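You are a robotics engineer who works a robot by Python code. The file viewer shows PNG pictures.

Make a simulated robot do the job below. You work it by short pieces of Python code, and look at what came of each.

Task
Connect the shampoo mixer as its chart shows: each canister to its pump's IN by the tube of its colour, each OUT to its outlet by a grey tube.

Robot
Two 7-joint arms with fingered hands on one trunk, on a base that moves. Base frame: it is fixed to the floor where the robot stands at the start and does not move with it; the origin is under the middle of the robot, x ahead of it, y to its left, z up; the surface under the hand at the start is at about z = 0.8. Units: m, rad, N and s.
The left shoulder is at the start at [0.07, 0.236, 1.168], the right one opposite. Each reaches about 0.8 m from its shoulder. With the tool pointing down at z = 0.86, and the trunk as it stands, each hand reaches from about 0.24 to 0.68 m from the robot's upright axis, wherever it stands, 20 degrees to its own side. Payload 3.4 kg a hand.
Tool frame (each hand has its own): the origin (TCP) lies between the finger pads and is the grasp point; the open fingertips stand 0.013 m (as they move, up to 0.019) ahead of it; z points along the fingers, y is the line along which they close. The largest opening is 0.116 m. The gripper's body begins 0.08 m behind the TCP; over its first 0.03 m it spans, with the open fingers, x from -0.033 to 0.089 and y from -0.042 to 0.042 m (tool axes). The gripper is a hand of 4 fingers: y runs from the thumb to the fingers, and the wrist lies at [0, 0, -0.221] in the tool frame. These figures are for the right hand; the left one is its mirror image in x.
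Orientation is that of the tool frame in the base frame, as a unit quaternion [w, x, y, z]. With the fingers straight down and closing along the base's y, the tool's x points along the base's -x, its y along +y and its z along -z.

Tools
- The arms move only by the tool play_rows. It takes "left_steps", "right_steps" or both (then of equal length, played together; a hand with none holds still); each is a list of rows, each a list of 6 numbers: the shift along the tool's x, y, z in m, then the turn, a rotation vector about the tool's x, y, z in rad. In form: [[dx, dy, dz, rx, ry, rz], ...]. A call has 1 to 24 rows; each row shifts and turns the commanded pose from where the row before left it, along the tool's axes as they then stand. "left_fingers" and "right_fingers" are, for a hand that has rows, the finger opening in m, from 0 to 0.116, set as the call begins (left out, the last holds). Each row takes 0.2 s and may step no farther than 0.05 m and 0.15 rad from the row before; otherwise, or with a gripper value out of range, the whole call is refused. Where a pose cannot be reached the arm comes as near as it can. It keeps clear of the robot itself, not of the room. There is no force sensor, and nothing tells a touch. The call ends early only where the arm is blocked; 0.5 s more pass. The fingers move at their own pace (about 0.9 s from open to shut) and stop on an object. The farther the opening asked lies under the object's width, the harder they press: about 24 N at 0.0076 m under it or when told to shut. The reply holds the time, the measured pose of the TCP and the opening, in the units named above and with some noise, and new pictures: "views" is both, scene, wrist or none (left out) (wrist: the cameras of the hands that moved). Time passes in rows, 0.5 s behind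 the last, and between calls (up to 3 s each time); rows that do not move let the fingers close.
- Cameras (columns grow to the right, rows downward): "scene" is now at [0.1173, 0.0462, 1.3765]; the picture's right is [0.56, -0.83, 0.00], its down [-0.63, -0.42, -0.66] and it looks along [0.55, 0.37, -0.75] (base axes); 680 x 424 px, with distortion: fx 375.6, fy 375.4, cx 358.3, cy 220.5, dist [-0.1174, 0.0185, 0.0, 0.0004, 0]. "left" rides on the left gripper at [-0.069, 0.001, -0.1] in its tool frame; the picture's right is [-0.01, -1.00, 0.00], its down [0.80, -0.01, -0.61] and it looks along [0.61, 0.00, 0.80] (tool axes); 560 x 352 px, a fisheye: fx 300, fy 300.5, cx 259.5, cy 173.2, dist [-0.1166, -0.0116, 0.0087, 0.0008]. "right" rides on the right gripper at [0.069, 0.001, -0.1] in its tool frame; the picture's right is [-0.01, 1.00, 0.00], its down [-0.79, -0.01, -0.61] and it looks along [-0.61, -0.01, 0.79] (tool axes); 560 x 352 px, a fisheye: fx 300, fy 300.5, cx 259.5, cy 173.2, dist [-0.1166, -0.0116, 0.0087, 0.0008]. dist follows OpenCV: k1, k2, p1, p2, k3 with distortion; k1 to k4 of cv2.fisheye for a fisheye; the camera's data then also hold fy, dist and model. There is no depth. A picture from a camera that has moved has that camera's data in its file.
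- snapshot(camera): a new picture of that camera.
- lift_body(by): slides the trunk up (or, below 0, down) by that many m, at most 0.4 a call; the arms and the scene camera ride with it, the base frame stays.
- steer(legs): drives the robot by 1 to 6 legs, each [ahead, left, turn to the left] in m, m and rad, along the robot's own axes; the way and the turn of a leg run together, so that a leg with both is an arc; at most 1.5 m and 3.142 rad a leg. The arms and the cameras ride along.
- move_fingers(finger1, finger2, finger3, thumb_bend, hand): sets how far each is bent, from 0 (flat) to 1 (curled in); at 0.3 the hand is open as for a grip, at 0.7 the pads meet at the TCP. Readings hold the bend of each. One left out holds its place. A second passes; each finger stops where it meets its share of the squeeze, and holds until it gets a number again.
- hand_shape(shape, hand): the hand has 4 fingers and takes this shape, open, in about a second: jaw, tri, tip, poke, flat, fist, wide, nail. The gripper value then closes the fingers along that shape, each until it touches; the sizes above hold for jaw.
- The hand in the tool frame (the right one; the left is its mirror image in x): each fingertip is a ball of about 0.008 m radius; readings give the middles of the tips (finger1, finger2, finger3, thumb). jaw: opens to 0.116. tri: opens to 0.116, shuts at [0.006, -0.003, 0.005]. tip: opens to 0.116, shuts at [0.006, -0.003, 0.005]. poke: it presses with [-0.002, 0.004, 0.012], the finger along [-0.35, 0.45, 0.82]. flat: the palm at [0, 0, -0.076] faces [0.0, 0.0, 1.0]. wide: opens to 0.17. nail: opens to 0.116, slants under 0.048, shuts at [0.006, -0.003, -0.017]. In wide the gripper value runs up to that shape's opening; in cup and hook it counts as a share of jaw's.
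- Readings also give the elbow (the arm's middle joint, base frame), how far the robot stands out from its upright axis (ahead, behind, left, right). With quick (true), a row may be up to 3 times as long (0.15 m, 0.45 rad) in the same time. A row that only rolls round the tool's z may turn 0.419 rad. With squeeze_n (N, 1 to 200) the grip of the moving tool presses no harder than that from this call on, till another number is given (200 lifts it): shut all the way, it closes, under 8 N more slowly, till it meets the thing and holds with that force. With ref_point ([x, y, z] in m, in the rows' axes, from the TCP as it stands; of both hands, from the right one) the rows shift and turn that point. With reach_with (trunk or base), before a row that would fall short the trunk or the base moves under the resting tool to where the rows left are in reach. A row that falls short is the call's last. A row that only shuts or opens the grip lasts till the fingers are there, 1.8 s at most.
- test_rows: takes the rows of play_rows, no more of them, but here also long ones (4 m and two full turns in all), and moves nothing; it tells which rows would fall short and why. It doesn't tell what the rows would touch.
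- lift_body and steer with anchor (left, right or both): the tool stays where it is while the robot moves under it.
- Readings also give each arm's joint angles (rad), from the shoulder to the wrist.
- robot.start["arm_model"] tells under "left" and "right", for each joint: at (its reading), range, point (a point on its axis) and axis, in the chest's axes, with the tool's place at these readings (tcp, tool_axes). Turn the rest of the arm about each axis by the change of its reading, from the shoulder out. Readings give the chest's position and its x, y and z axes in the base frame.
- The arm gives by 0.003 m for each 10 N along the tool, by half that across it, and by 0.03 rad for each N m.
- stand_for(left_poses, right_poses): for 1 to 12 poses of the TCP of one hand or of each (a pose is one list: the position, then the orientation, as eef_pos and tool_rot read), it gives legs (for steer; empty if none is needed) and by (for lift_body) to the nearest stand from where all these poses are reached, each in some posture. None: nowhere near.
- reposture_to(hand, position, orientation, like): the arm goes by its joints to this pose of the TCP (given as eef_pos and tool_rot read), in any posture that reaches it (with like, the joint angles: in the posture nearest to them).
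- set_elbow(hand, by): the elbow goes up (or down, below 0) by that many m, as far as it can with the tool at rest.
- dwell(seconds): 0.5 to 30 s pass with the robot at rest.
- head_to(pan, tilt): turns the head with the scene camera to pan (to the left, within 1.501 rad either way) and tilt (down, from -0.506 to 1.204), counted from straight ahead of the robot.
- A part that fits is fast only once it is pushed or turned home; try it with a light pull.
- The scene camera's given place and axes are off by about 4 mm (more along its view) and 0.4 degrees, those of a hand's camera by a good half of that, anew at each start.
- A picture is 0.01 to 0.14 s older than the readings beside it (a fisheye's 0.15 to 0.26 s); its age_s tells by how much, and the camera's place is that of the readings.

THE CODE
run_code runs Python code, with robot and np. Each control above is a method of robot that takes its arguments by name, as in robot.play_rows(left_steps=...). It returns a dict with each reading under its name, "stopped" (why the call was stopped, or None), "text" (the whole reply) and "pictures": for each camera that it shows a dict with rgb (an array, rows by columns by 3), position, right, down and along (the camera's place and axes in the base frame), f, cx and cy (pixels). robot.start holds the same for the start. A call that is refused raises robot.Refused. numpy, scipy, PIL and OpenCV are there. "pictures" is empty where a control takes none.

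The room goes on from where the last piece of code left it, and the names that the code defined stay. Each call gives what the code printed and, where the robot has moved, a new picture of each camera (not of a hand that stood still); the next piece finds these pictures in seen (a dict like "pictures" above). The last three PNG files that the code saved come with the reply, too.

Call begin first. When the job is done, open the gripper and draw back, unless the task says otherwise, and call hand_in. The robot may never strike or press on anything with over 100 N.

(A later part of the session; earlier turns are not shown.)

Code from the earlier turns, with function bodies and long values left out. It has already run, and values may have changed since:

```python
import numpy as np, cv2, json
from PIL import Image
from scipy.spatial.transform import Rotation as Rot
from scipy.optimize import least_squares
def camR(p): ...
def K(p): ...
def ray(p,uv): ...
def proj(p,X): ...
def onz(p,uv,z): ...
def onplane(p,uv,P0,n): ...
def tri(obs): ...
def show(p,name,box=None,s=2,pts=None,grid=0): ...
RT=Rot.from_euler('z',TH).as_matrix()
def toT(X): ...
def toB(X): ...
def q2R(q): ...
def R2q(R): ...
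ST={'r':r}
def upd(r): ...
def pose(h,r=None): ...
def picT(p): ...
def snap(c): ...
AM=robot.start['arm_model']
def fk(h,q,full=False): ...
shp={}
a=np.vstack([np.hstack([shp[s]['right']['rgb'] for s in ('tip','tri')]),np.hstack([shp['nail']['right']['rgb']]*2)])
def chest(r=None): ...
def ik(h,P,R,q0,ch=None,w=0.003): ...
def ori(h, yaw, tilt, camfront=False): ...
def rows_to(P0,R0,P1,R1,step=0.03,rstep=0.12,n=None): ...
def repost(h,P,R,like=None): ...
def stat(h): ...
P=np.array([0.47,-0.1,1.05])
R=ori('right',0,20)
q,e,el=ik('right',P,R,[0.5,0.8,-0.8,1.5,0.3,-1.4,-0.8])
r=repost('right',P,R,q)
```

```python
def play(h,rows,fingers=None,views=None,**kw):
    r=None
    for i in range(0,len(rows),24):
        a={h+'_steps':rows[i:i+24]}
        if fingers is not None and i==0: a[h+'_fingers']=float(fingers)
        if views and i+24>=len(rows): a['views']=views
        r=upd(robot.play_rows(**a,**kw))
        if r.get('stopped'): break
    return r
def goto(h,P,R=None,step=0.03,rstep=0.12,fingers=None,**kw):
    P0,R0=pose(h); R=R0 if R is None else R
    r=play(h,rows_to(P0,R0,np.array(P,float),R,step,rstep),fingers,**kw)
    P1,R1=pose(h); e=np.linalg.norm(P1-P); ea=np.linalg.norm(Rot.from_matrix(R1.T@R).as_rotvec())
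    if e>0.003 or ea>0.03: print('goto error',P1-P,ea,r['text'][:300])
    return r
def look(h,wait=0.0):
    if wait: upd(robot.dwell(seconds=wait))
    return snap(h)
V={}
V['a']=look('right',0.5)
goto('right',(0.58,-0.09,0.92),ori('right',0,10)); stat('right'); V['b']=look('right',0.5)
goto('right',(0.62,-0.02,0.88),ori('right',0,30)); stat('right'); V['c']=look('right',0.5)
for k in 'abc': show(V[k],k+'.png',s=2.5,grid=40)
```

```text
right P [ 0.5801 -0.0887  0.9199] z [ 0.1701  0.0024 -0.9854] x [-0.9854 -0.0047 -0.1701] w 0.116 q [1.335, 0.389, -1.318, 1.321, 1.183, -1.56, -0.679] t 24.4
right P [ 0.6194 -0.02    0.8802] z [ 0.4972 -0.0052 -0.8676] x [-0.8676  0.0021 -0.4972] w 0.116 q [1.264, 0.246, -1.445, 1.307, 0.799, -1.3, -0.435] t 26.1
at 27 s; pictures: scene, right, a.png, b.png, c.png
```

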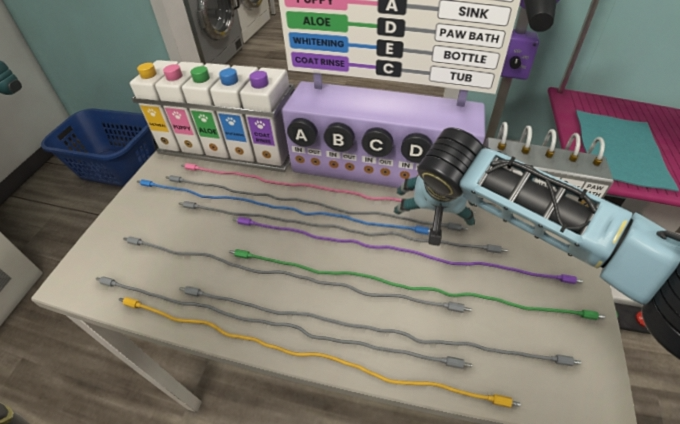

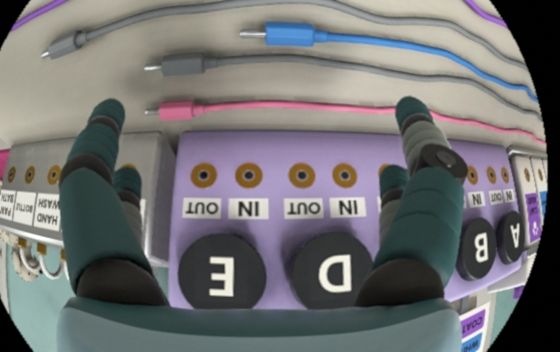

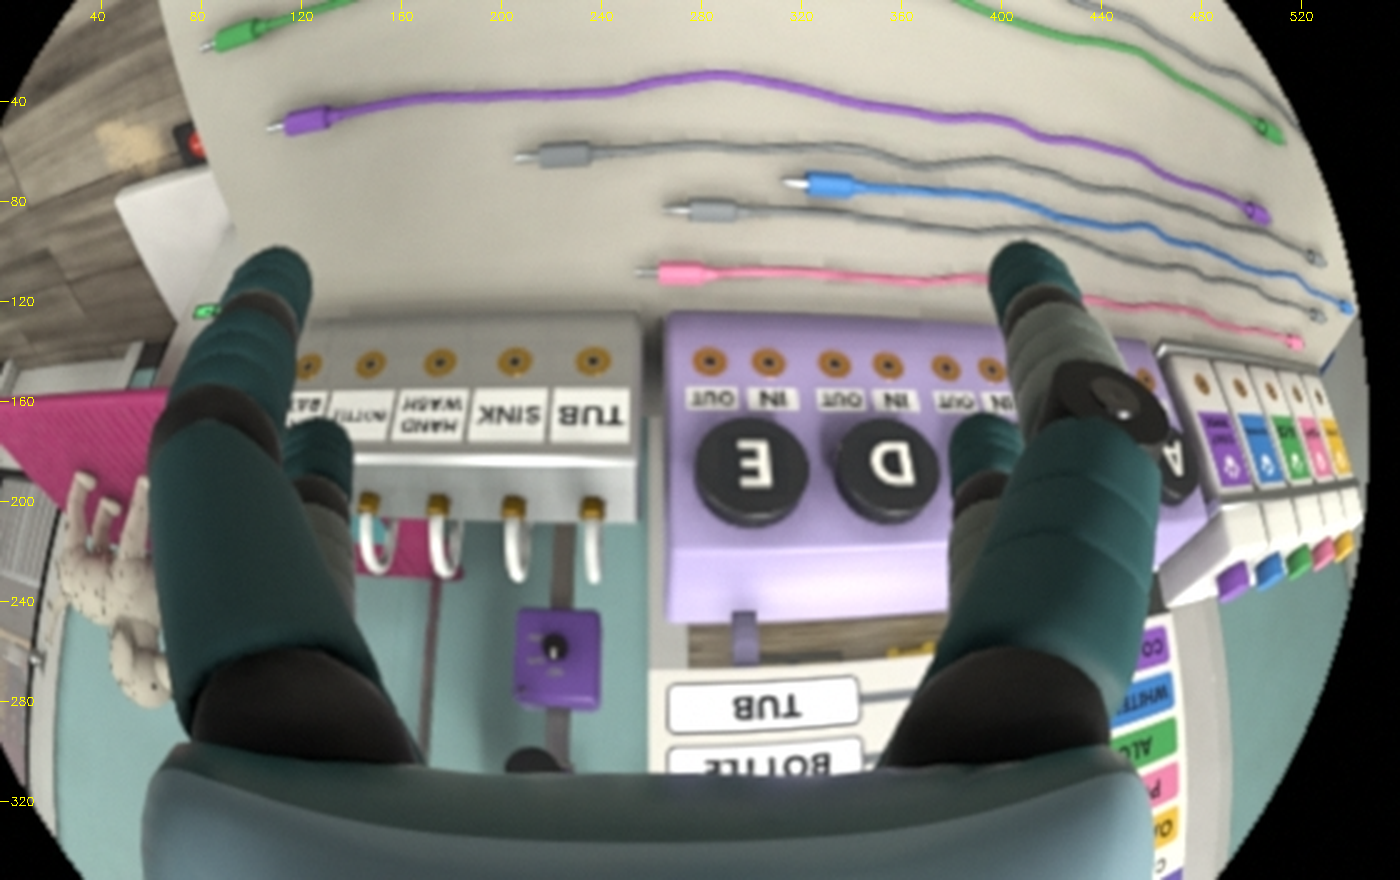

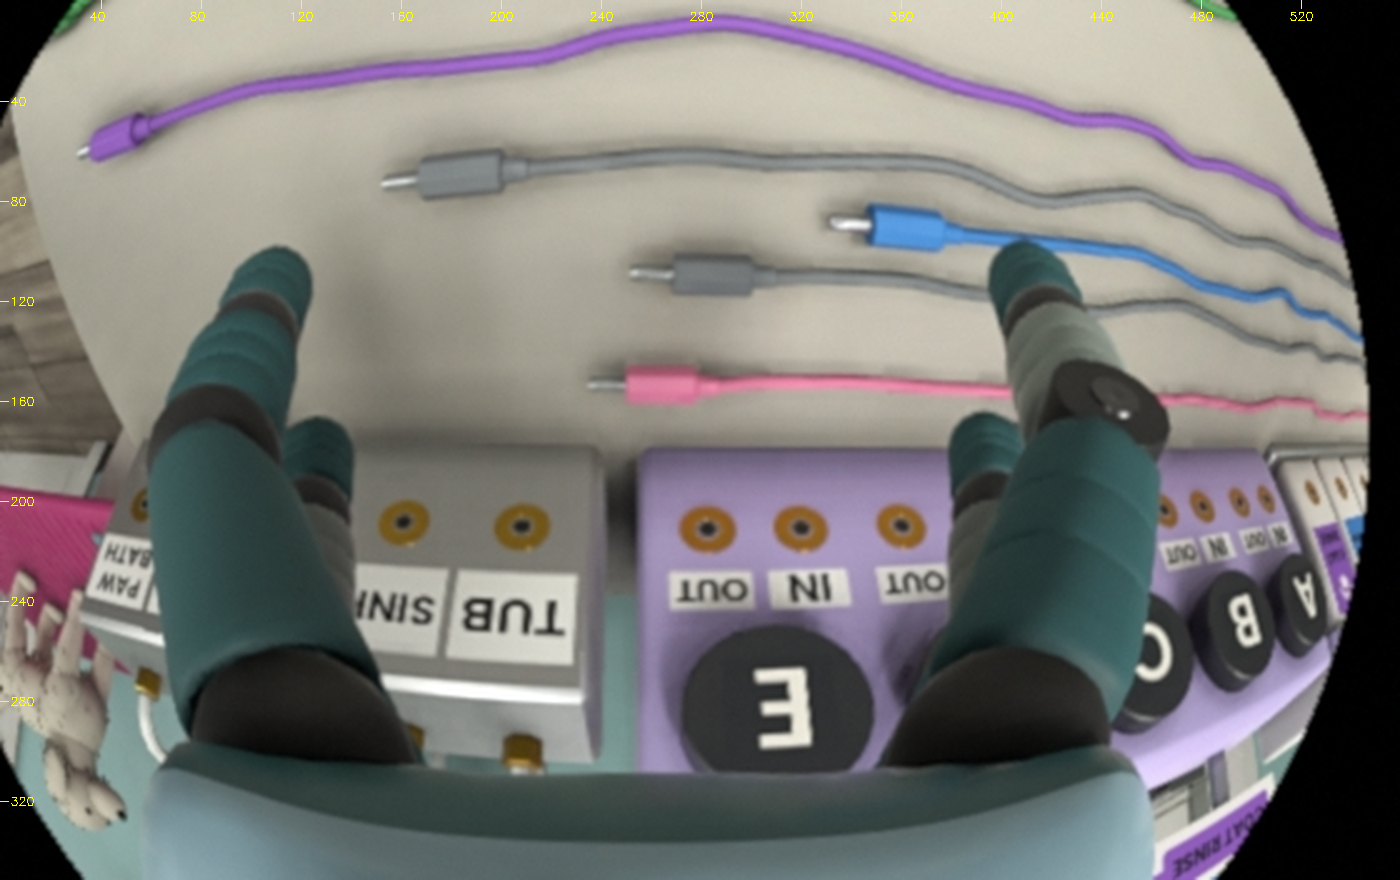

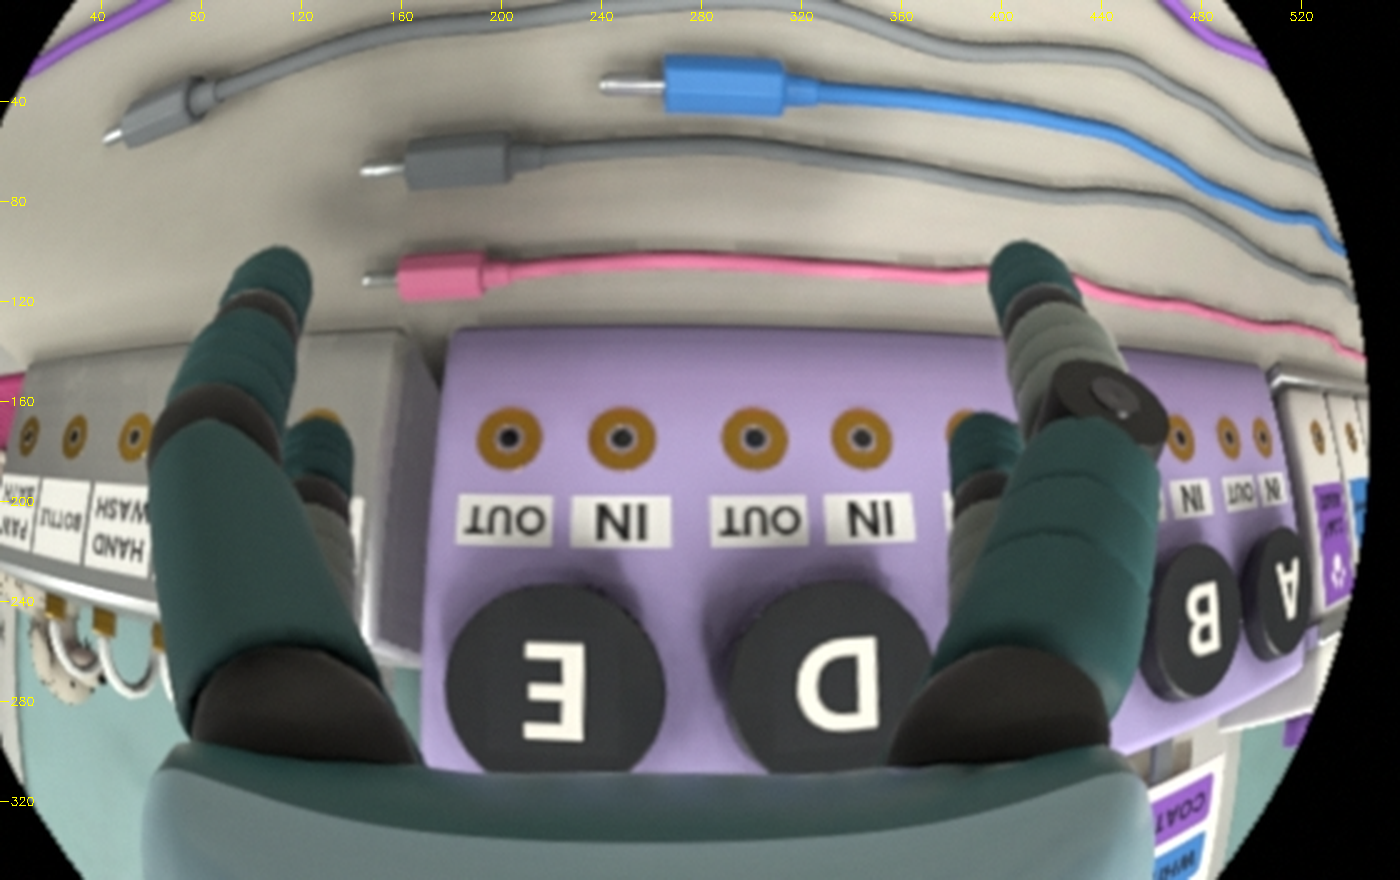

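```python
def Z(X,Y,s=2.5,o=(0,0)): return np.array([X/s-.5+o[0],Y/s-.5+o[1]])
M={'Eout':{'a':(709,360),'b':(708,528),'c':(509,438)},'Ein':{'a':(768,362),'b':(800,527),'c':(622,438)},'Dout':{'a':(834,364),'b':(901,525),'c':(755,438)},
'Din':{'a':(887,365),'c':(861,438)},'Tub':{'a':(593,360),'b':(521,526)},'Sink':{'a':(514,361),'b':(403,522)},
'bluetip':{'a':(784,182),'b':(827,222),'c':(600,85)},'bluefront':{'a':(806,184),'b':(870,225),'c':(666,85)},'blueback':{'a':(852,186),'b':(942,230),'c':(784,89)},'bluecollar':{'b':(964,235),'c':(818,92)},
'pinktip':{'a':(636,271),'b':(587,384),'c':(361,281)},'pinkfront':{'a':(660,272),'b':(627,384),'c':(400,278)},'pinkback':{'a':(703,273),'b':(699,384),'c':(483,275)},
'greytip':{'a':(666,209),'b':(629,271),'c':(361,171)},'Eknob':{'a':(752,470),'b':(781,708),'c':(555,692)},'pumpcorner':{'a':(668,312),'b':(640,450),'c':(452,327)}}
for k,o in M.items():
    print(k,*tri([(V[c],Z(*uv)) for c,uv in o.items()]))
show(V['c'],'c.png',box=(130,0,380,200),s=5,grid=20)
show(V['b'],'b.png',box=(130,40,400,230),s=5,grid=20)
```

```text
Eout [ 0.7238 -0.0668  0.8424] [array([-0.1,  0. ]), array([0.8, 0.7]), array([-0.8, -0.9])]
Ein [ 0.7256 -0.0308  0.8419] [array([-0.2, -0.2]), array([0.9, 1.1]), array([-0.7, -0.9])]
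Dout [0.7265 0.0114 0.842 ] [array([-0.1, -0.3]), array([0.6, 1.1]), array([-0.6, -0.8])]
Din [0.726  0.0469 0.8432] [array([0.1, 0. ]), array([-0.3, -0.1])]
Tub [ 0.7105 -0.1354  0.8512] [array([-0.2, -0.5]), array([0.4, 0.8])]
Sink [ 0.7134 -0.1827  0.8487] [array([-0.1, -0.4]), array([0.2, 0.7])]
bluetip [ 0.6134 -0.0309  0.8056] [array([-1.2, -0.6]), array([2.2, 1.5]), array([-0.4, -0.6])]
bluefront [ 0.6141 -0.017   0.8051] [array([-0. , -0.7]), array([0.9, 1.9]), array([-1.3, -0.8])]
blueback [0.6124 0.0086 0.8069] [array([-0. , -0.5]), array([1.1, 1.8]), array([-1.6, -1.4])]
bluecollar [0.6125 0.0167 0.807 ] [array([0.6, 0.9]), array([-0.9, -1.3])]
pinktip [ 0.6833 -0.1109  0.8065] [array([-0.7, -0.1]), array([1.7, 0.7]), array([-0.7, -0.6])]
pinkfront [ 0.6826 -0.0965  0.8076] [array([-0.6, -0.4]), array([1.2, 0.9]), array([-0.4, -0.2])]
pinkback [ 0.684  -0.0705  0.807 ] [array([-0.1, -0.4]), array([0.8, 1.5]), array([-0.7, -0.9])]
greytip [ 0.6332 -0.0938  0.8071] [array([-1. , -0.6]), array([2.5, 1.6]), array([-0.9, -0.5])]
Eknob [ 0.7144 -0.0478  0.9224] [array([-0., -1.]), array([0.1, 2.3]), array([-0.1, -0.9])]
pumpcorner [ 0.7287 -0.092   0.7983] [array([-0.9, -0.3]), array([1.5, 0.4]), array([-0.1,  0.1])]
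at 27 s; pictures: c.png, b.png
```

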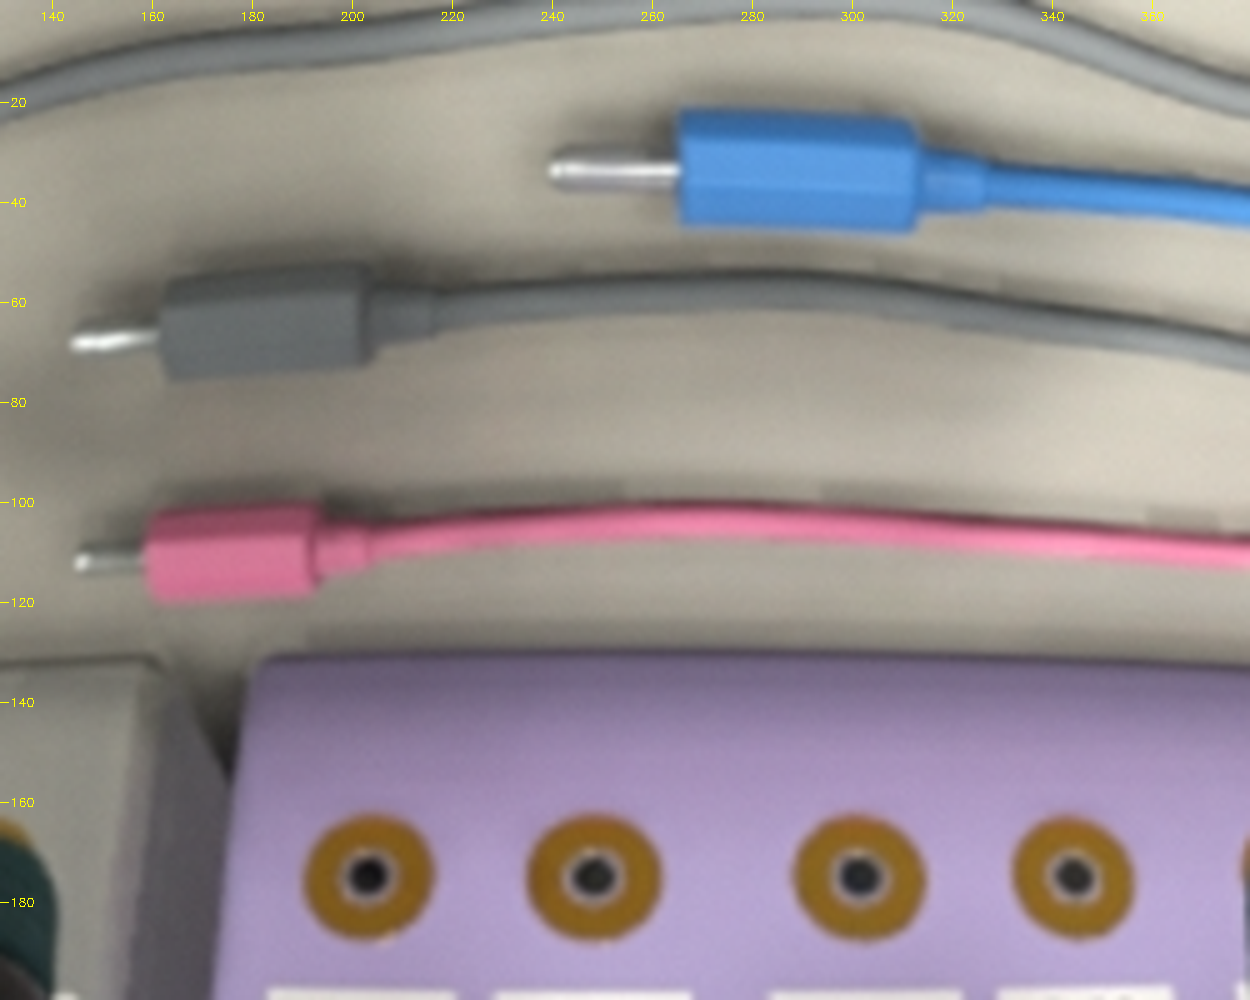

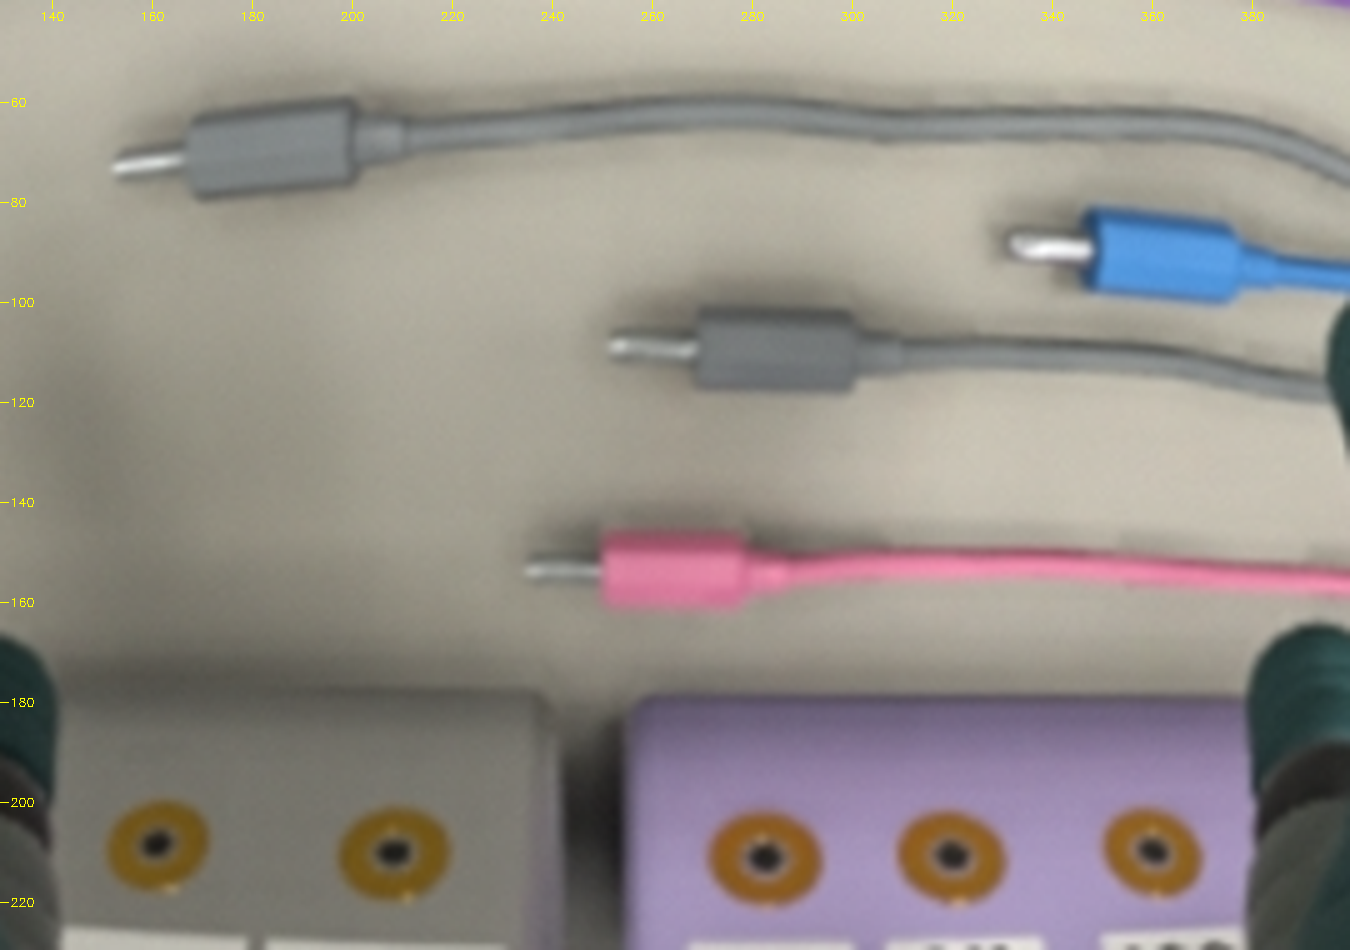

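```python
goto('right',(0.55,-0.05,0.98),ori('right',0,20))
ims=[]
for b in (0.0,0.15,0.5,0.7,0.85,1.0):
    r=upd(robot.move_fingers(finger1=b,thumb_bend=b,finger2=0.6,finger3=0.6,hand='right'))
    r=upd(robot.dwell(seconds=0.5))
    print(b,r['right_fingertips'],r['right_bend'],r['right_gripper_width'])
    ims.append(snap('right')['rgb'])
Image.fromarray(np.vstack([np.hstack(ims[:3]),np.hstack(ims[3:])])).save('a.png')
```

```text
0.0 [[0.0189, 0.0918, -0.0108], [-0.0187, 0.028, 0.0071], [-0.0192, -0.0284, 0.0072], [0.0188, -0.0919, -0.0113]] [0.0, 0.56, 0.56, 0.0] 0.1692
0.15 [[0.0191, 0.0796, -0.0015], [-0.0189, 0.0225, 0.0051], [-0.0195, -0.0227, 0.0053], [0.0186, -0.0801, -0.0039]] [0.15, 0.59, 0.6, 0.23] 0.1445
0.5 [[0.0194, 0.0497, 0.0067], [-0.0189, 0.0225, 0.0051], [-0.0195, -0.0227, 0.0053], [0.0193, -0.0372, 0.0051]] [0.41, 0.59, 0.6, 0.5] 0.0722
0.7 [[0.0191, 0.008, 0.0043], [-0.0189, 0.0225, 0.0051], [-0.0195, -0.0227, 0.0053], [0.0191, -0.0078, 0.0052]] [0.7, 0.59, 0.6, 0.7] 0.0015
0.85 [[0.0196, 0.0094, 0.0056], [-0.0189, 0.0225, 0.0051], [-0.0195, -0.0227, 0.0053], [0.018, -0.0017, 0.0011]] [0.69, 0.59, 0.6, 0.77] 0.0
1.0 [[0.019, 0.0199, 0.0067], [-0.0189, 0.0225, 0.0051], [-0.0195, -0.0227, 0.0053], [0.0189, 0.0158, -0.0126]] [0.61, 0.59, 0.6, 0.92] 0.0043
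at 39 s; pictures: scene, right, a.png
```

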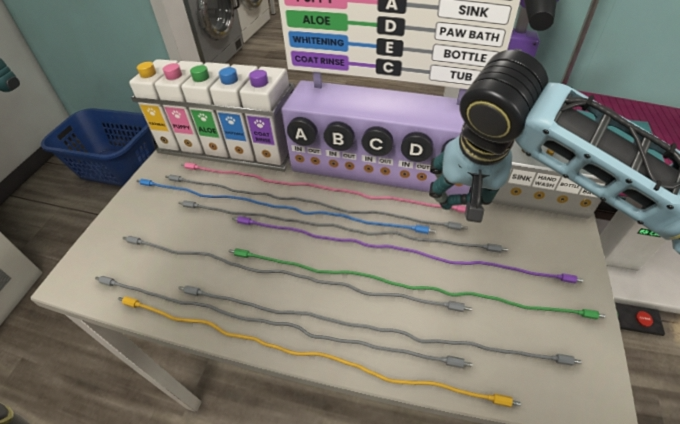

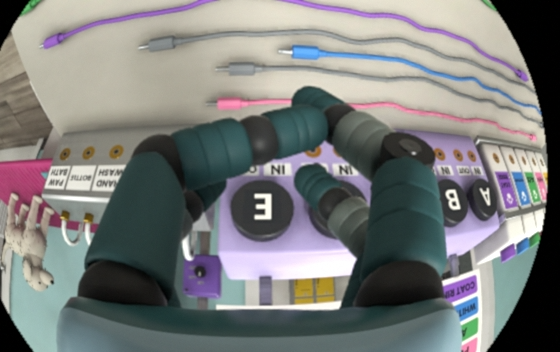

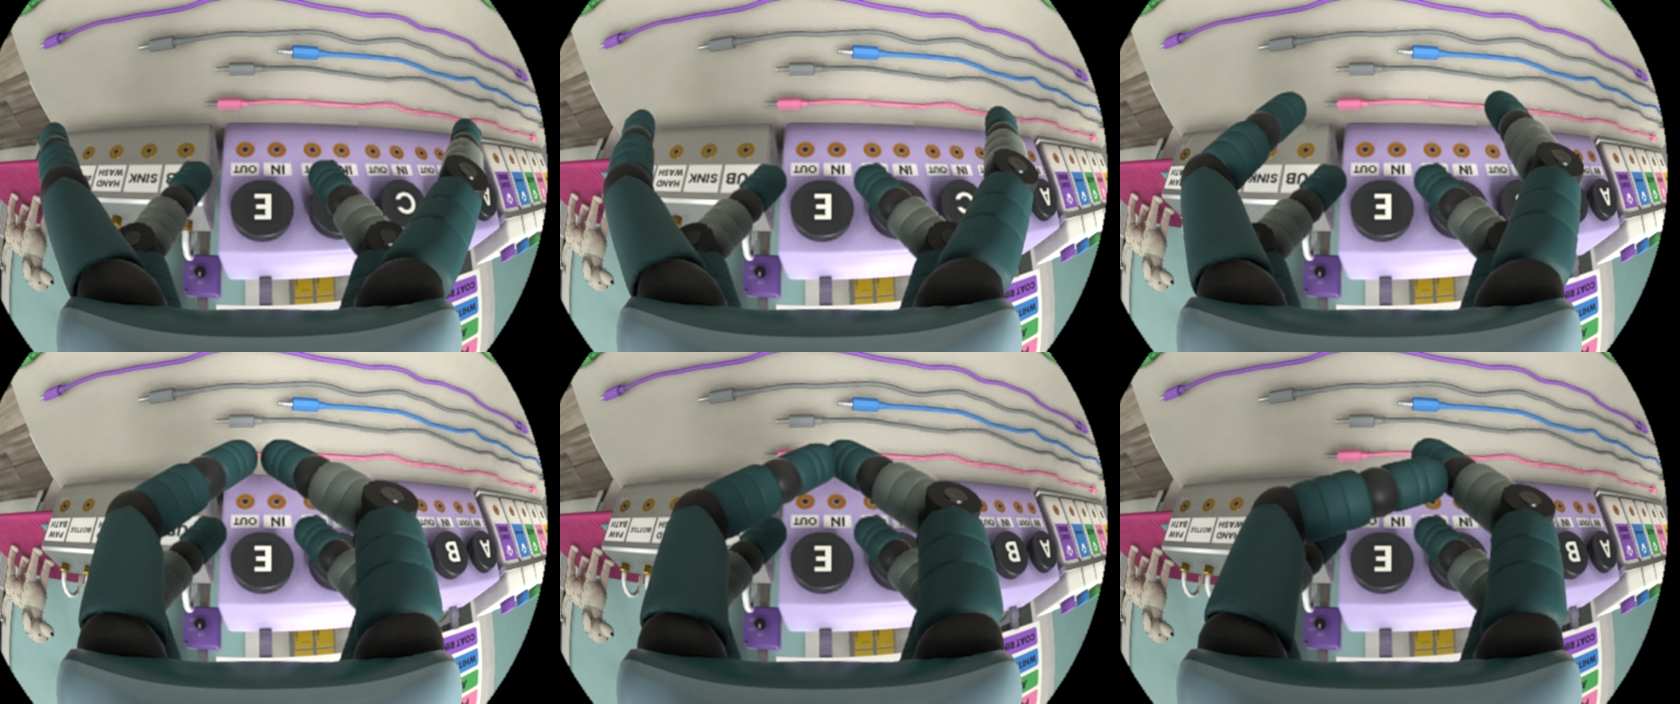

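```python
r=upd(robot.hand_shape(shape='nail',hand='right'))
r=play('right',[[0]*6],fingers=0.044); r=upd(robot.dwell(seconds=1)); print(r['right_fingertips'],r['right_bend'])
ims=[]
for b in (0.58,0.62,0.66):
    r=upd(robot.move_fingers(finger2=b,finger3=b,hand='right'))
    r=upd(robot.dwell(seconds=0.5))
    print(b,r['right_fingertips'],r['right_bend'],r['right_gripper_width'])
    V['f%d'%(b*100)]=snap('right'); ims.append(V['f%d'%(b*100)]['rgb'])
show(V['f62'],'a.png',s=2.5,grid=40)
for u0,dz in ((0.0,0),(0.06,0),(0.06,-0.06),(0.1,0),(0.1,0.05)):
    ch=(np.array([u0,0.165,1.168+dz]),np.eye(3)); print('stand',u0,dz)
    for P,yaw in (((0.69,-0.33,0.845),0),((0.69,0.28,0.845),0),((0.335,-0.15,0.81),-90),((0.5,-0.30,0.81),-90),((0.66,-0.08,0.81),-90),((0.5,0,0.95),0)):
        q,e,el=ik('right',P,ori('right',yaw,25),[1.2,0.4,-1.2,1.4,0.8,-1.3,-0.5],ch); print('  ',P,yaw,np.round(q,2),round(e,4))
```

```text
[[0.0187, 0.0271, -0.0154], [-0.0189, 0.0266, -0.0153], [-0.0196, -0.0274, -0.0144], [0.0192, -0.0268, -0.0151]] [0.59, 0.59, 0.59, 0.48]
0.58 [[0.0187, 0.0271, -0.0154], [-0.019, 0.0184, -0.0013], [-0.019, -0.0193, -0.0002], [0.0192, -0.0268, -0.0151]] [0.59, 0.64, 0.64, 0.48] 0.0394
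0.62 [[0.0187, 0.0271, -0.0154], [-0.0194, 0.0196, 0.0043], [-0.0193, -0.0199, 0.0046], [0.0192, -0.0268, -0.0151]] [0.59, 0.62, 0.62, 0.48] 0.0394
0.66 [[0.0187, 0.0271, -0.0154], [-0.0186, 0.0144, 0.0033], [-0.019, -0.0137, 0.005], [0.0192, -0.0268, -0.0151]] [0.59, 0.66, 0.66, 0.48] 0.0394
stand 0.0 0
   (0.69, -0.33, 0.845) 0 [ 1.26  0.53 -0.87  0.21  1.17 -0.98 -2.  ] 0.0169
   (0.69, 0.28, 0.845) 0 [ 1.32 -0.38 -1.55  0.34  1.04 -0.98 -0.72] 0.0584
   (0.335, -0.15, 0.81) -90 [ 0.74  1.12 -1.25  2.22  0.82 -1.82  1.06] 0.0001
   (0.5, -0.3, 0.81) -90 [ 0.91  0.99 -1.12  1.4   0.84 -1.56  0.4 ] 0.0001
   (0.66, -0.08, 0.81) -90 [ 1.27 -0.04 -1.21  0.2   0.72 -1.41  0.3 ] 0.0309
   (0.5, 0, 0.95) 0 [ 1.16  0.85 -1.18  2.06  0.97 -1.57 -0.47] 0.0
stand 0.06 0
   (0.69, -0.33, 0.845) 0 [ 1.02  0.89 -0.95  0.87  1.26 -1.05 -1.7 ] 0.0001
   (0.69, 0.28, 0.845) 0 [ 1.3  -0.38 -1.55  0.46  0.99 -1.1  -0.6 ] 0.0201
   (0.335, -0.15, 0.81) -90 [ 0.71  1.25 -1.36  2.42  0.78 -1.79  1.2 ] 0.0001
   (0.5, -0.3, 0.81) -90 [ 0.88  1.2  -1.21  1.7   0.91 -1.53  0.55] 0.0001
   (0.66, -0.08, 0.81) -90 [ 1.14  0.19 -1.18  0.71  0.68 -1.64  0.48] 0.0001
   (0.5, 0, 0.95) 0 [ 1.13  0.95 -1.18  2.31  0.98 -1.62 -0.33] 0.0001
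stand 0.06 -0.06
   (0.69, -0.33, 0.845) 0 [ 1.11  0.95 -0.95  0.97  1.25 -1.18 -1.65] 0.0001
   (0.69, 0.28, 0.845) 0 [ 1.42 -0.38 -1.54  0.49  1.08 -1.2  -0.62] 0.0129
   (0.335, -0.15, 0.81) -90 [ 0.87  1.28 -1.3   2.49  0.99 -1.9   1.19] 0.009
   (0.5, -0.3, 0.81) -90 [ 0.98  1.27 -1.18  1.79  0.99 -1.65  0.51] 0.0001
   (0.66, -0.08, 0.81) -90 [ 1.2   0.26 -1.14  0.88  0.7  -1.8   0.49] 0.0
   (0.5, 0, 0.95) 0 [ 1.24  0.91 -1.07  2.3   1.14 -1.75 -0.35] 0.0001
stand 0.1 0
   (0.69, -0.33, 0.845) 0 [ 0.94  1.09 -1.02  1.16  1.32 -1.   -1.56] 0.0001
   (0.69, 0.28, 0.845) 0 [ 1.2  -0.36 -1.35  0.61  0.72 -1.24 -0.54] 0.0002
   (0.335, -0.15, 0.81) -90 [ 0.69  1.29 -1.43  2.49  0.73 -1.78  1.28] 0.0088
   (0.5, -0.3, 0.81) -90 [ 0.89  1.34 -1.3   1.87  0.93 -1.49  0.63] 0.0001
   (0.66, -0.08, 0.81) -90 [ 1.03  0.36 -1.14  1.09  0.67 -1.78  0.6 ] 0.0
   (0.5, 0, 0.95) 0 [ 1.11  1.01 -1.19  2.46  0.97 -1.66 -0.24] 0.0001
stand 0.1 0.05
   (0.69, -0.33, 0.845) 0 [ 0.86  1.02 -1.01  1.05  1.31 -0.91 -1.61] 0.0001
   (0.69, 0.28, 0.845) 0 [ 1.17 -0.38 -1.54  0.51  0.84 -1.09 -0.51] 0.0068
   (0.335, -0.15, 0.81) -90 [ 0.56  1.24 -1.45  2.39  0.59 -1.69  1.28] 0.0001
   (0.5, -0.3, 0.81) -90 [ 0.79  1.26 -1.3   1.76  0.86 -1.4   0.66] 0.0001
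   (0.66, -0.08, 0.81) -90 [ 0.98  0.3  -1.17  0.94  0.64 -1.64  0.6 ] 0.0
   (0.5, 0, 0.95) 0 [ 1.01  1.01 -1.29  2.42  0.8  -1.56 -0.23] 0.0001
at 48 s; pictures: scene, right, a.png
```

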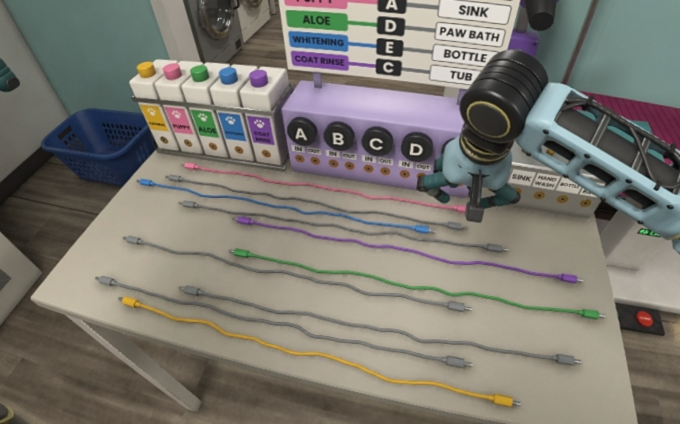

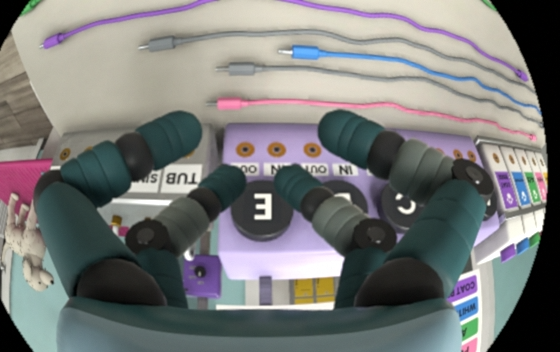

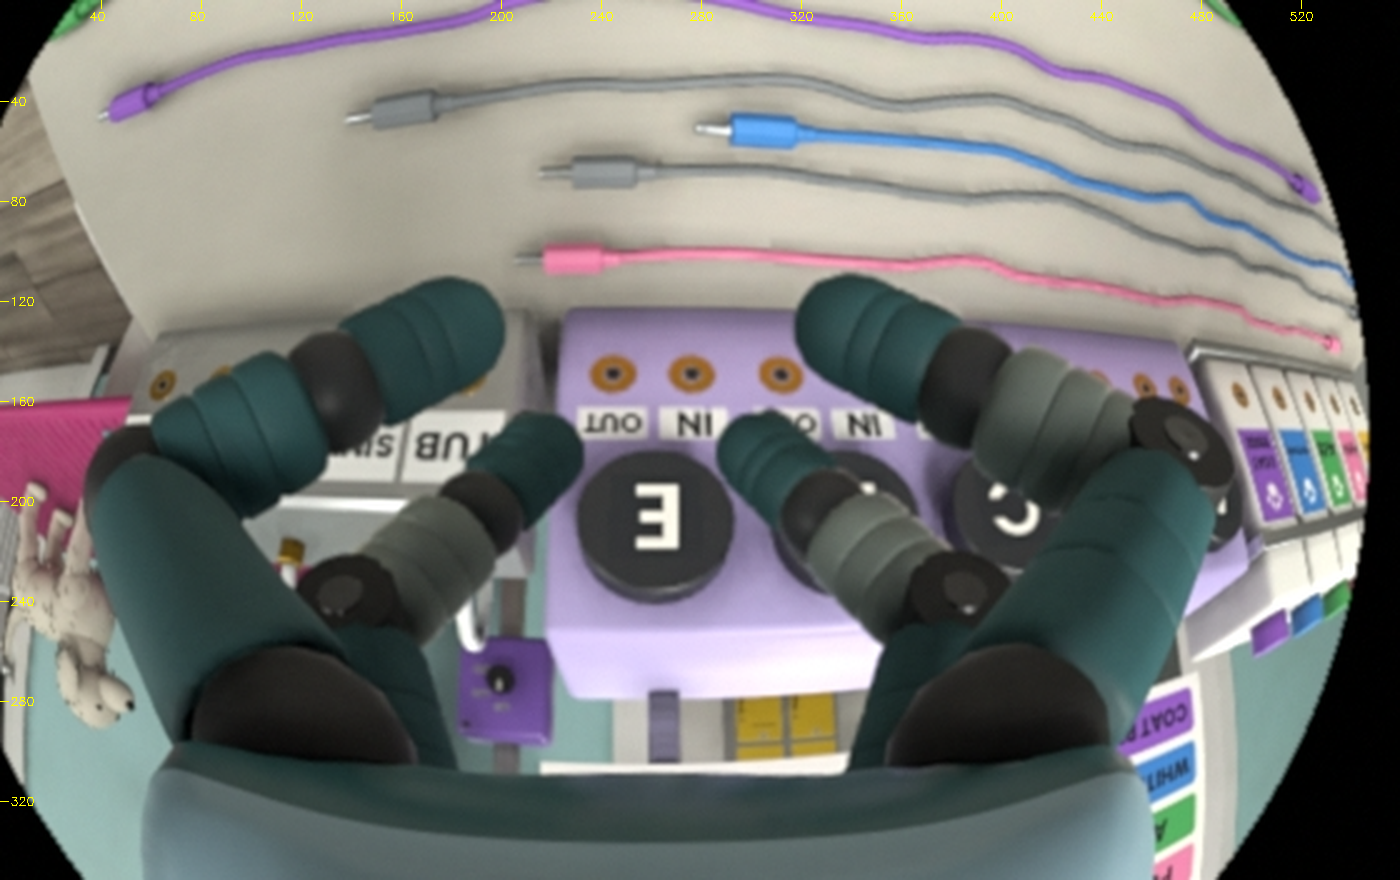

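```python
def toolcam(h,p=None):
    s=1 if h=='right' else -1
    return p
p=V['f62']; Pt,Rt=pose('right')
def intool(p,Pt,Rt):
    q=dict(p); q['position']=(p['position']-Pt)@Rt
    for k in ('right','down','along'): q[k]=p[k]@Rt
    return q
pt=intool(p,Pt,Rt); print({k:pt[k] for k in ('position','right','down','along')})
for nm,XY,x in (('ftipL',(545,452),-.019),('ftipR',(757,452),-.019),('fdip',(822,512),-.019),('fpip',(960,600),-.019),('rtip',(850,328),.019),('rdip',(965,385),.019),('rpip',(1165,465),.019),('rout',(1235,470),.019)):
    print(nm,onplane(pt,Z(*XY),(x,0,0),np.array([1.,0,0]))[0])
goto('right',(0.45,-0.15,1.02),ori('right',0,25))
r=upd(robot.steer(legs=[[0.04,0.165,-0.008]])); print(r['robot x, y, heading'],chest(),r['stands out'])
P=np.array([0.5,0.45,1.03]);R=ori('left',0,25)
q,e,el=ik('left',P,R,[1.3,0.6,-1.15,2.0,1.2,1.8,0.3]); print(q,e,el)
for q0 in ([1.3,0.6,1.15,2.0,-1.2,-1.8,0.3],[1.3,0.6,1.15,2.0,1.2,-1.8,0.3],[1.3,0.6,-1.15,2.0,1.2,-1.8,0.3]): print(ik('left',P,R,q0))
```

```text
{'position': array([ 0.0701,  0.0006, -0.1017]), 'right': array([-0.0089,  1.    , -0.0009]), 'down': array([-0.7959, -0.0076, -0.6054]), 'along': array([-0.6052, -0.0047,  0.796 ])}
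ftipL [-0.019  -0.0203  0.01  ]
ftipR [-0.019   0.0204  0.0096]
fdip [-0.019   0.0303 -0.0076]
fpip [-0.019   0.0509 -0.0302]
rtip [ 0.019   0.0292 -0.0095]
rdip [ 0.019   0.0427 -0.0241]
rpip [ 0.019   0.0706 -0.0424]
rout [ 0.019   0.0879 -0.0445]
[-0.0161, 0.1671, 0.331] (array([0.0403, 0.1636, 1.168 ]), array([[ 1.    ,  0.0002,  0.0015],
       [-0.0002,  1.    , -0.0001],
       [-0.0015,  0.0001,  1.    ]])) [0.478, 0.263, 0.517, 0.503]
[ 0.4805 -0.3814  0.292   2.2513  2.6855  1.9871  1.0198] 0.0625704240072627 [0.252  0.3039 0.953 ]
(array([ 2.6931, -0.3814,  2.5456,  2.3211, -1.5359, -0.779 ,  2.982 ]), np.float64(0.06459358969672377), array([0.2431, 0.3104, 1.3921]))
(array([ 0.5884,  0.8888, -0.1923,  2.2233,  1.0086, -1.9593, -0.9095]), np.float64(5.362194289482053e-05), array([0.2304, 0.6069, 1.0374]))
(array([ 1.2841,  1.3403, -1.0465,  2.2233,  1.3381, -1.5165, -0.7228]), np.float64(8.507470604257181e-05), array([0.1962, 0.6584, 1.1581]))
at 51 s; pictures: scene, right, left
```

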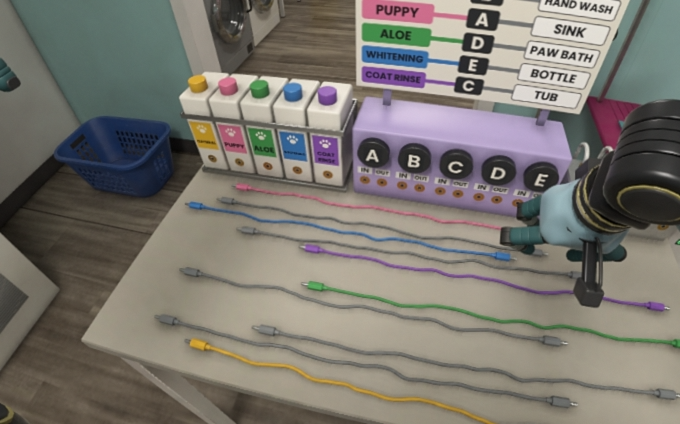

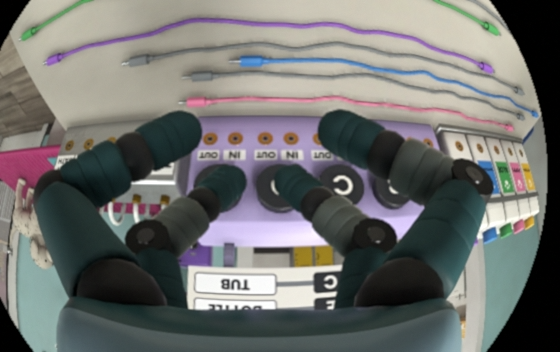

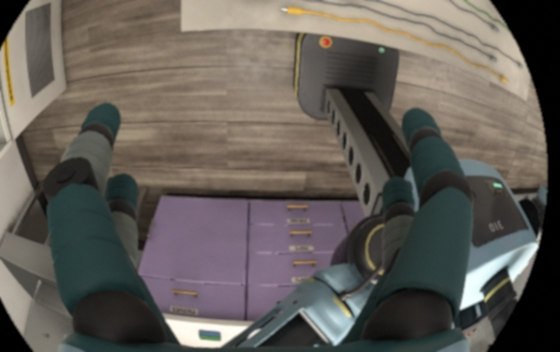

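```python
P=np.array([0.47,0.55,1.08]);R=ori('left',0,25)
q,e,el=ik('left',P,R,[1.3,1.3,-1.1,2.1,1.3,-1.6,-0.7]); print(q,e,el)
r=repost('left',P,R,q); stat('left')
V['l1']=look('left',0.5)
show(V['l1'],'a.png',s=2.5,grid=40)
```

```text
[ 1.4068  1.6476 -1.0295  2.1437  1.577  -1.4979 -1.0619] 3.8986776880811346e-05 [0.1149 0.6724 1.1829]
left P [0.4705 0.5482 1.0802] z [ 0.4252 -0.0026 -0.9051] x [ 0.9051 -0.0042  0.4252] w 0.1161 q [1.215, 1.66, -0.833, 2.152, 1.593, -1.489, -1.058] t 55.9
at 56 s; pictures: scene, left, a.png
```

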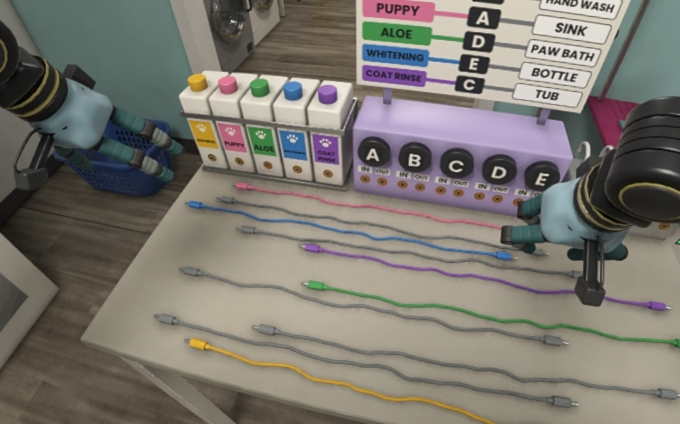

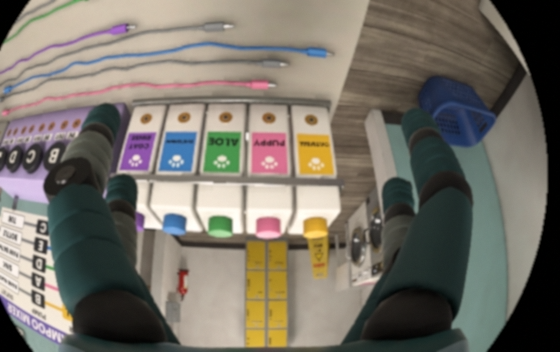

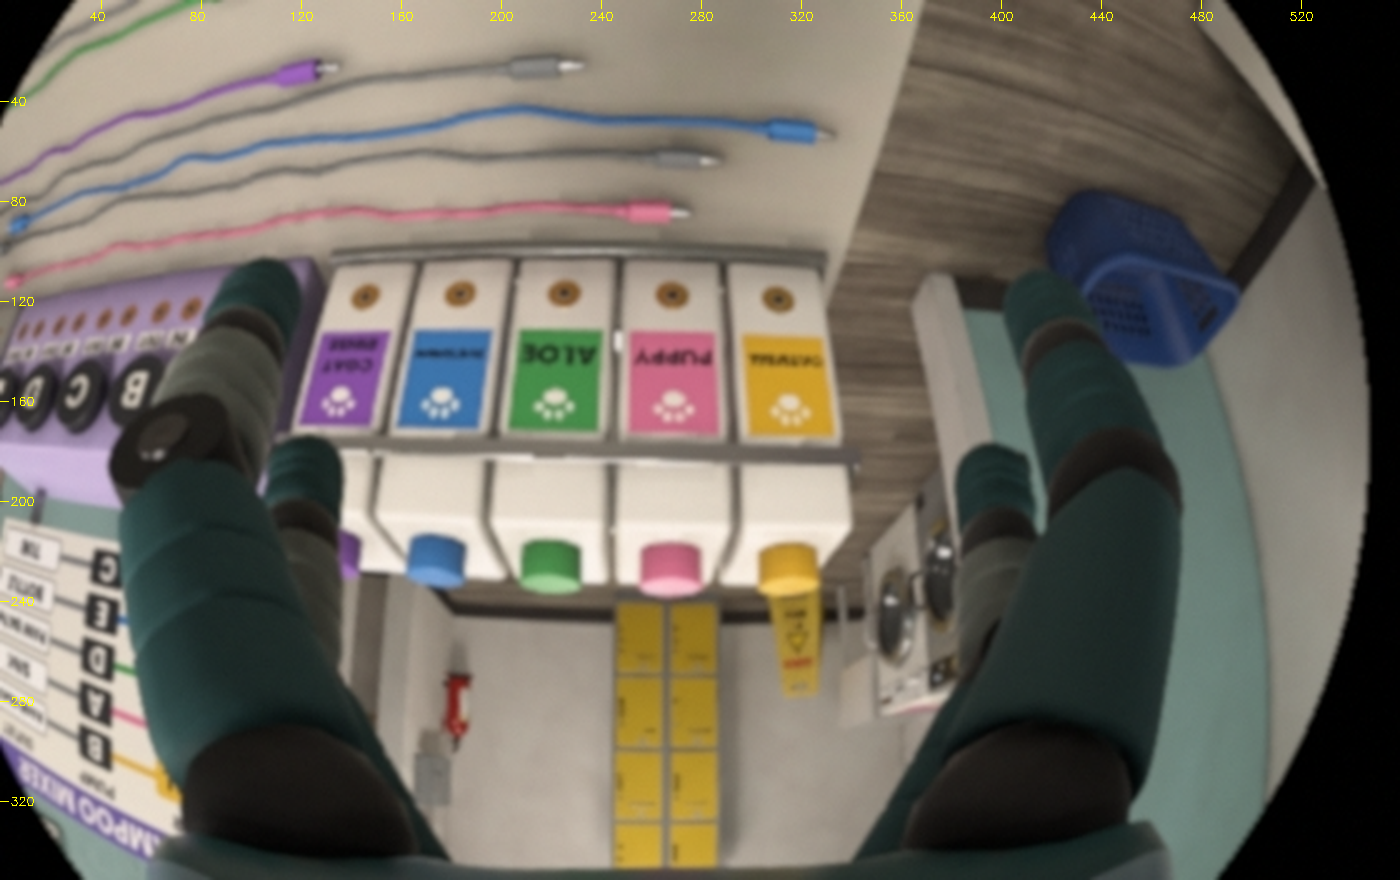

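```python
SV=[]
def survey(h,lst):
    for u,v,z,yaw,tilt in lst:
        goto(h,(u,v,z),ori(h,yaw,tilt),step=0.04,rstep=0.14)
        p=look(h,0.5); p['hand']=h; p['pose']=pose(h); SV.append(p)
r=upd(robot.hand_shape(shape='jaw',hand='right')); play('right',[[0]*6],fingers=0.116)
survey('left',[(0.60,0.60,0.92,0,20),(0.63,0.52,0.88,0,25),(0.60,0.50,0.95,25,10),(0.62,0.48,0.88,-25,30),(0.63,0.38,0.88,0,25),(0.60,0.30,0.93,-15,15),(0.63,0.22,0.88,0,25),(0.58,0.25,0.90,25,30)])
goto('left',(0.50,0.50,1.02),ori('left',0,25))
survey('right',[(0.60,0.12,0.92,20,20),(0.63,0.10,0.88,0,25),(0.63,-0.03,0.88,0,25),(0.60,-0.05,0.95,25,10),(0.60,-0.10,0.88,-25,30),(0.63,-0.16,0.88,0,25),(0.62,-0.26,0.90,0,25),(0.58,-0.22,0.92,25,20)])
goto('right',(0.50,-0.15,1.02),ori('right',0,25))
for n,a in (('a.png',SV[:8]),('b.png',SV[8:])):
    ims=[p['rgb'] for p in a]+[np.zeros_like(a[0]['rgb'])]
    Image.fromarray(np.vstack([np.hstack(ims[i:i+3]) for i in (0,3,6)])).save(n)
```

```text
goto error [0.0005 0.0032 0.0013] 0.008351939799770449 time: 63.4
left_eef_pos: [0.405, 0.6706, 0.9513]
left_tool_rot: [-0.035, 0.925, 0.37, 0.083]
left_gripper_width: 0.1161
left_shape: jaw
left_bend: [0.3, 0.3, 0.3, 0.3]
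left_fingertips: [[-0.0186, 0.0667, 0.0049], [0.0187, 0.0663, 0.0048], [0.0187, -0.0659, 0.0058], [-0.019, -0.0656, 0.0048]]
left_jo
goto error [-0.0007 -0.0038  0.0032] 0.003484902011034002 time: 69.3
left_eef_pos: [0.471, 0.4744, 0.9332]
left_tool_rot: [-0.003, 0.991, 0.033, 0.131]
left_gripper_width: 0.1161
left_shape: jaw
left_bend: [0.3, 0.3, 0.3, 0.3]
left_fingertips: [[-0.0186, 0.0667, 0.0049], [0.0187, 0.0663, 0.0048], [0.0187, -0.0659, 0.0058], [-0.019, -0.0656, 0.0048]]
left_j
goto error [0.0027 0.0043 0.0004] 0.003536472924341746 time: 71.8
left_eef_pos: [0.5259, 0.4172, 0.8804]
left_tool_rot: [-0.036, 0.963, 0.162, 0.213]
left_gripper_width: 0.1161
left_shape: jaw
left_bend: [0.3, 0.3, 0.3, 0.3]
left_fingertips: [[-0.0186, 0.0667, 0.0049], [0.0187, 0.0663, 0.0048], [0.0187, -0.0659, 0.0058], [-0.019, -0.0656, 0.0048]]
left_
goto error [-0.0019  0.0021 -0.002 ] 0.002329164319498694 time: 79.0
left_eef_pos: [0.3105, 0.6335, 1.0198]
left_tool_rot: [-0.034, 0.963, 0.162, 0.214]
left_gripper_width: 0.1161
left_shape: jaw
left_bend: [0.3, 0.3, 0.3, 0.3]
left_fingertips: [[-0.0186, 0.0667, 0.0049], [0.0187, 0.0663, 0.0048], [0.0187, -0.0659, 0.0058], [-0.019, -0.0656, 0.0048]]
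left_
goto error [-0.003  -0.0016 -0.0002] 0.008447409329944035 time: 82.5
left_eef_pos: [0.3112, 0.6333, 1.0198]
left_tool_rot: [-0.034, 0.963, 0.162, 0.214]
left_gripper_width: 0.1161
left_shape: jaw
left_bend: [0.3, 0.3, 0.3, 0.3]
left_fingertips: [[-0.0186, 0.0667, 0.0049], [0.0187, 0.0663, 0.0048], [0.0187, -0.0659, 0.0058], [-0.019, -0.0656, 0.0048]]
left_
goto error [-0.0002 -0.0048  0.0018] 0.003161434294160469 time: 88.7
left_eef_pos: [0.3113, 0.6329, 1.02]
left_tool_rot: [-0.034, 0.963, 0.162, 0.214]
left_gripper_width: 0.1161
left_shape: jaw
left_bend: [0.3, 0.3, 0.3, 0.3]
left_fingertips: [[-0.0186, 0.0667, 0.0049], [0.0187, 0.0663, 0.0048], [0.0187, -0.0659, 0.0058], [-0.019, -0.0656, 0.0048]]
left_jo
at 95 s; pictures: scene, right, left, a.png, b.png
```

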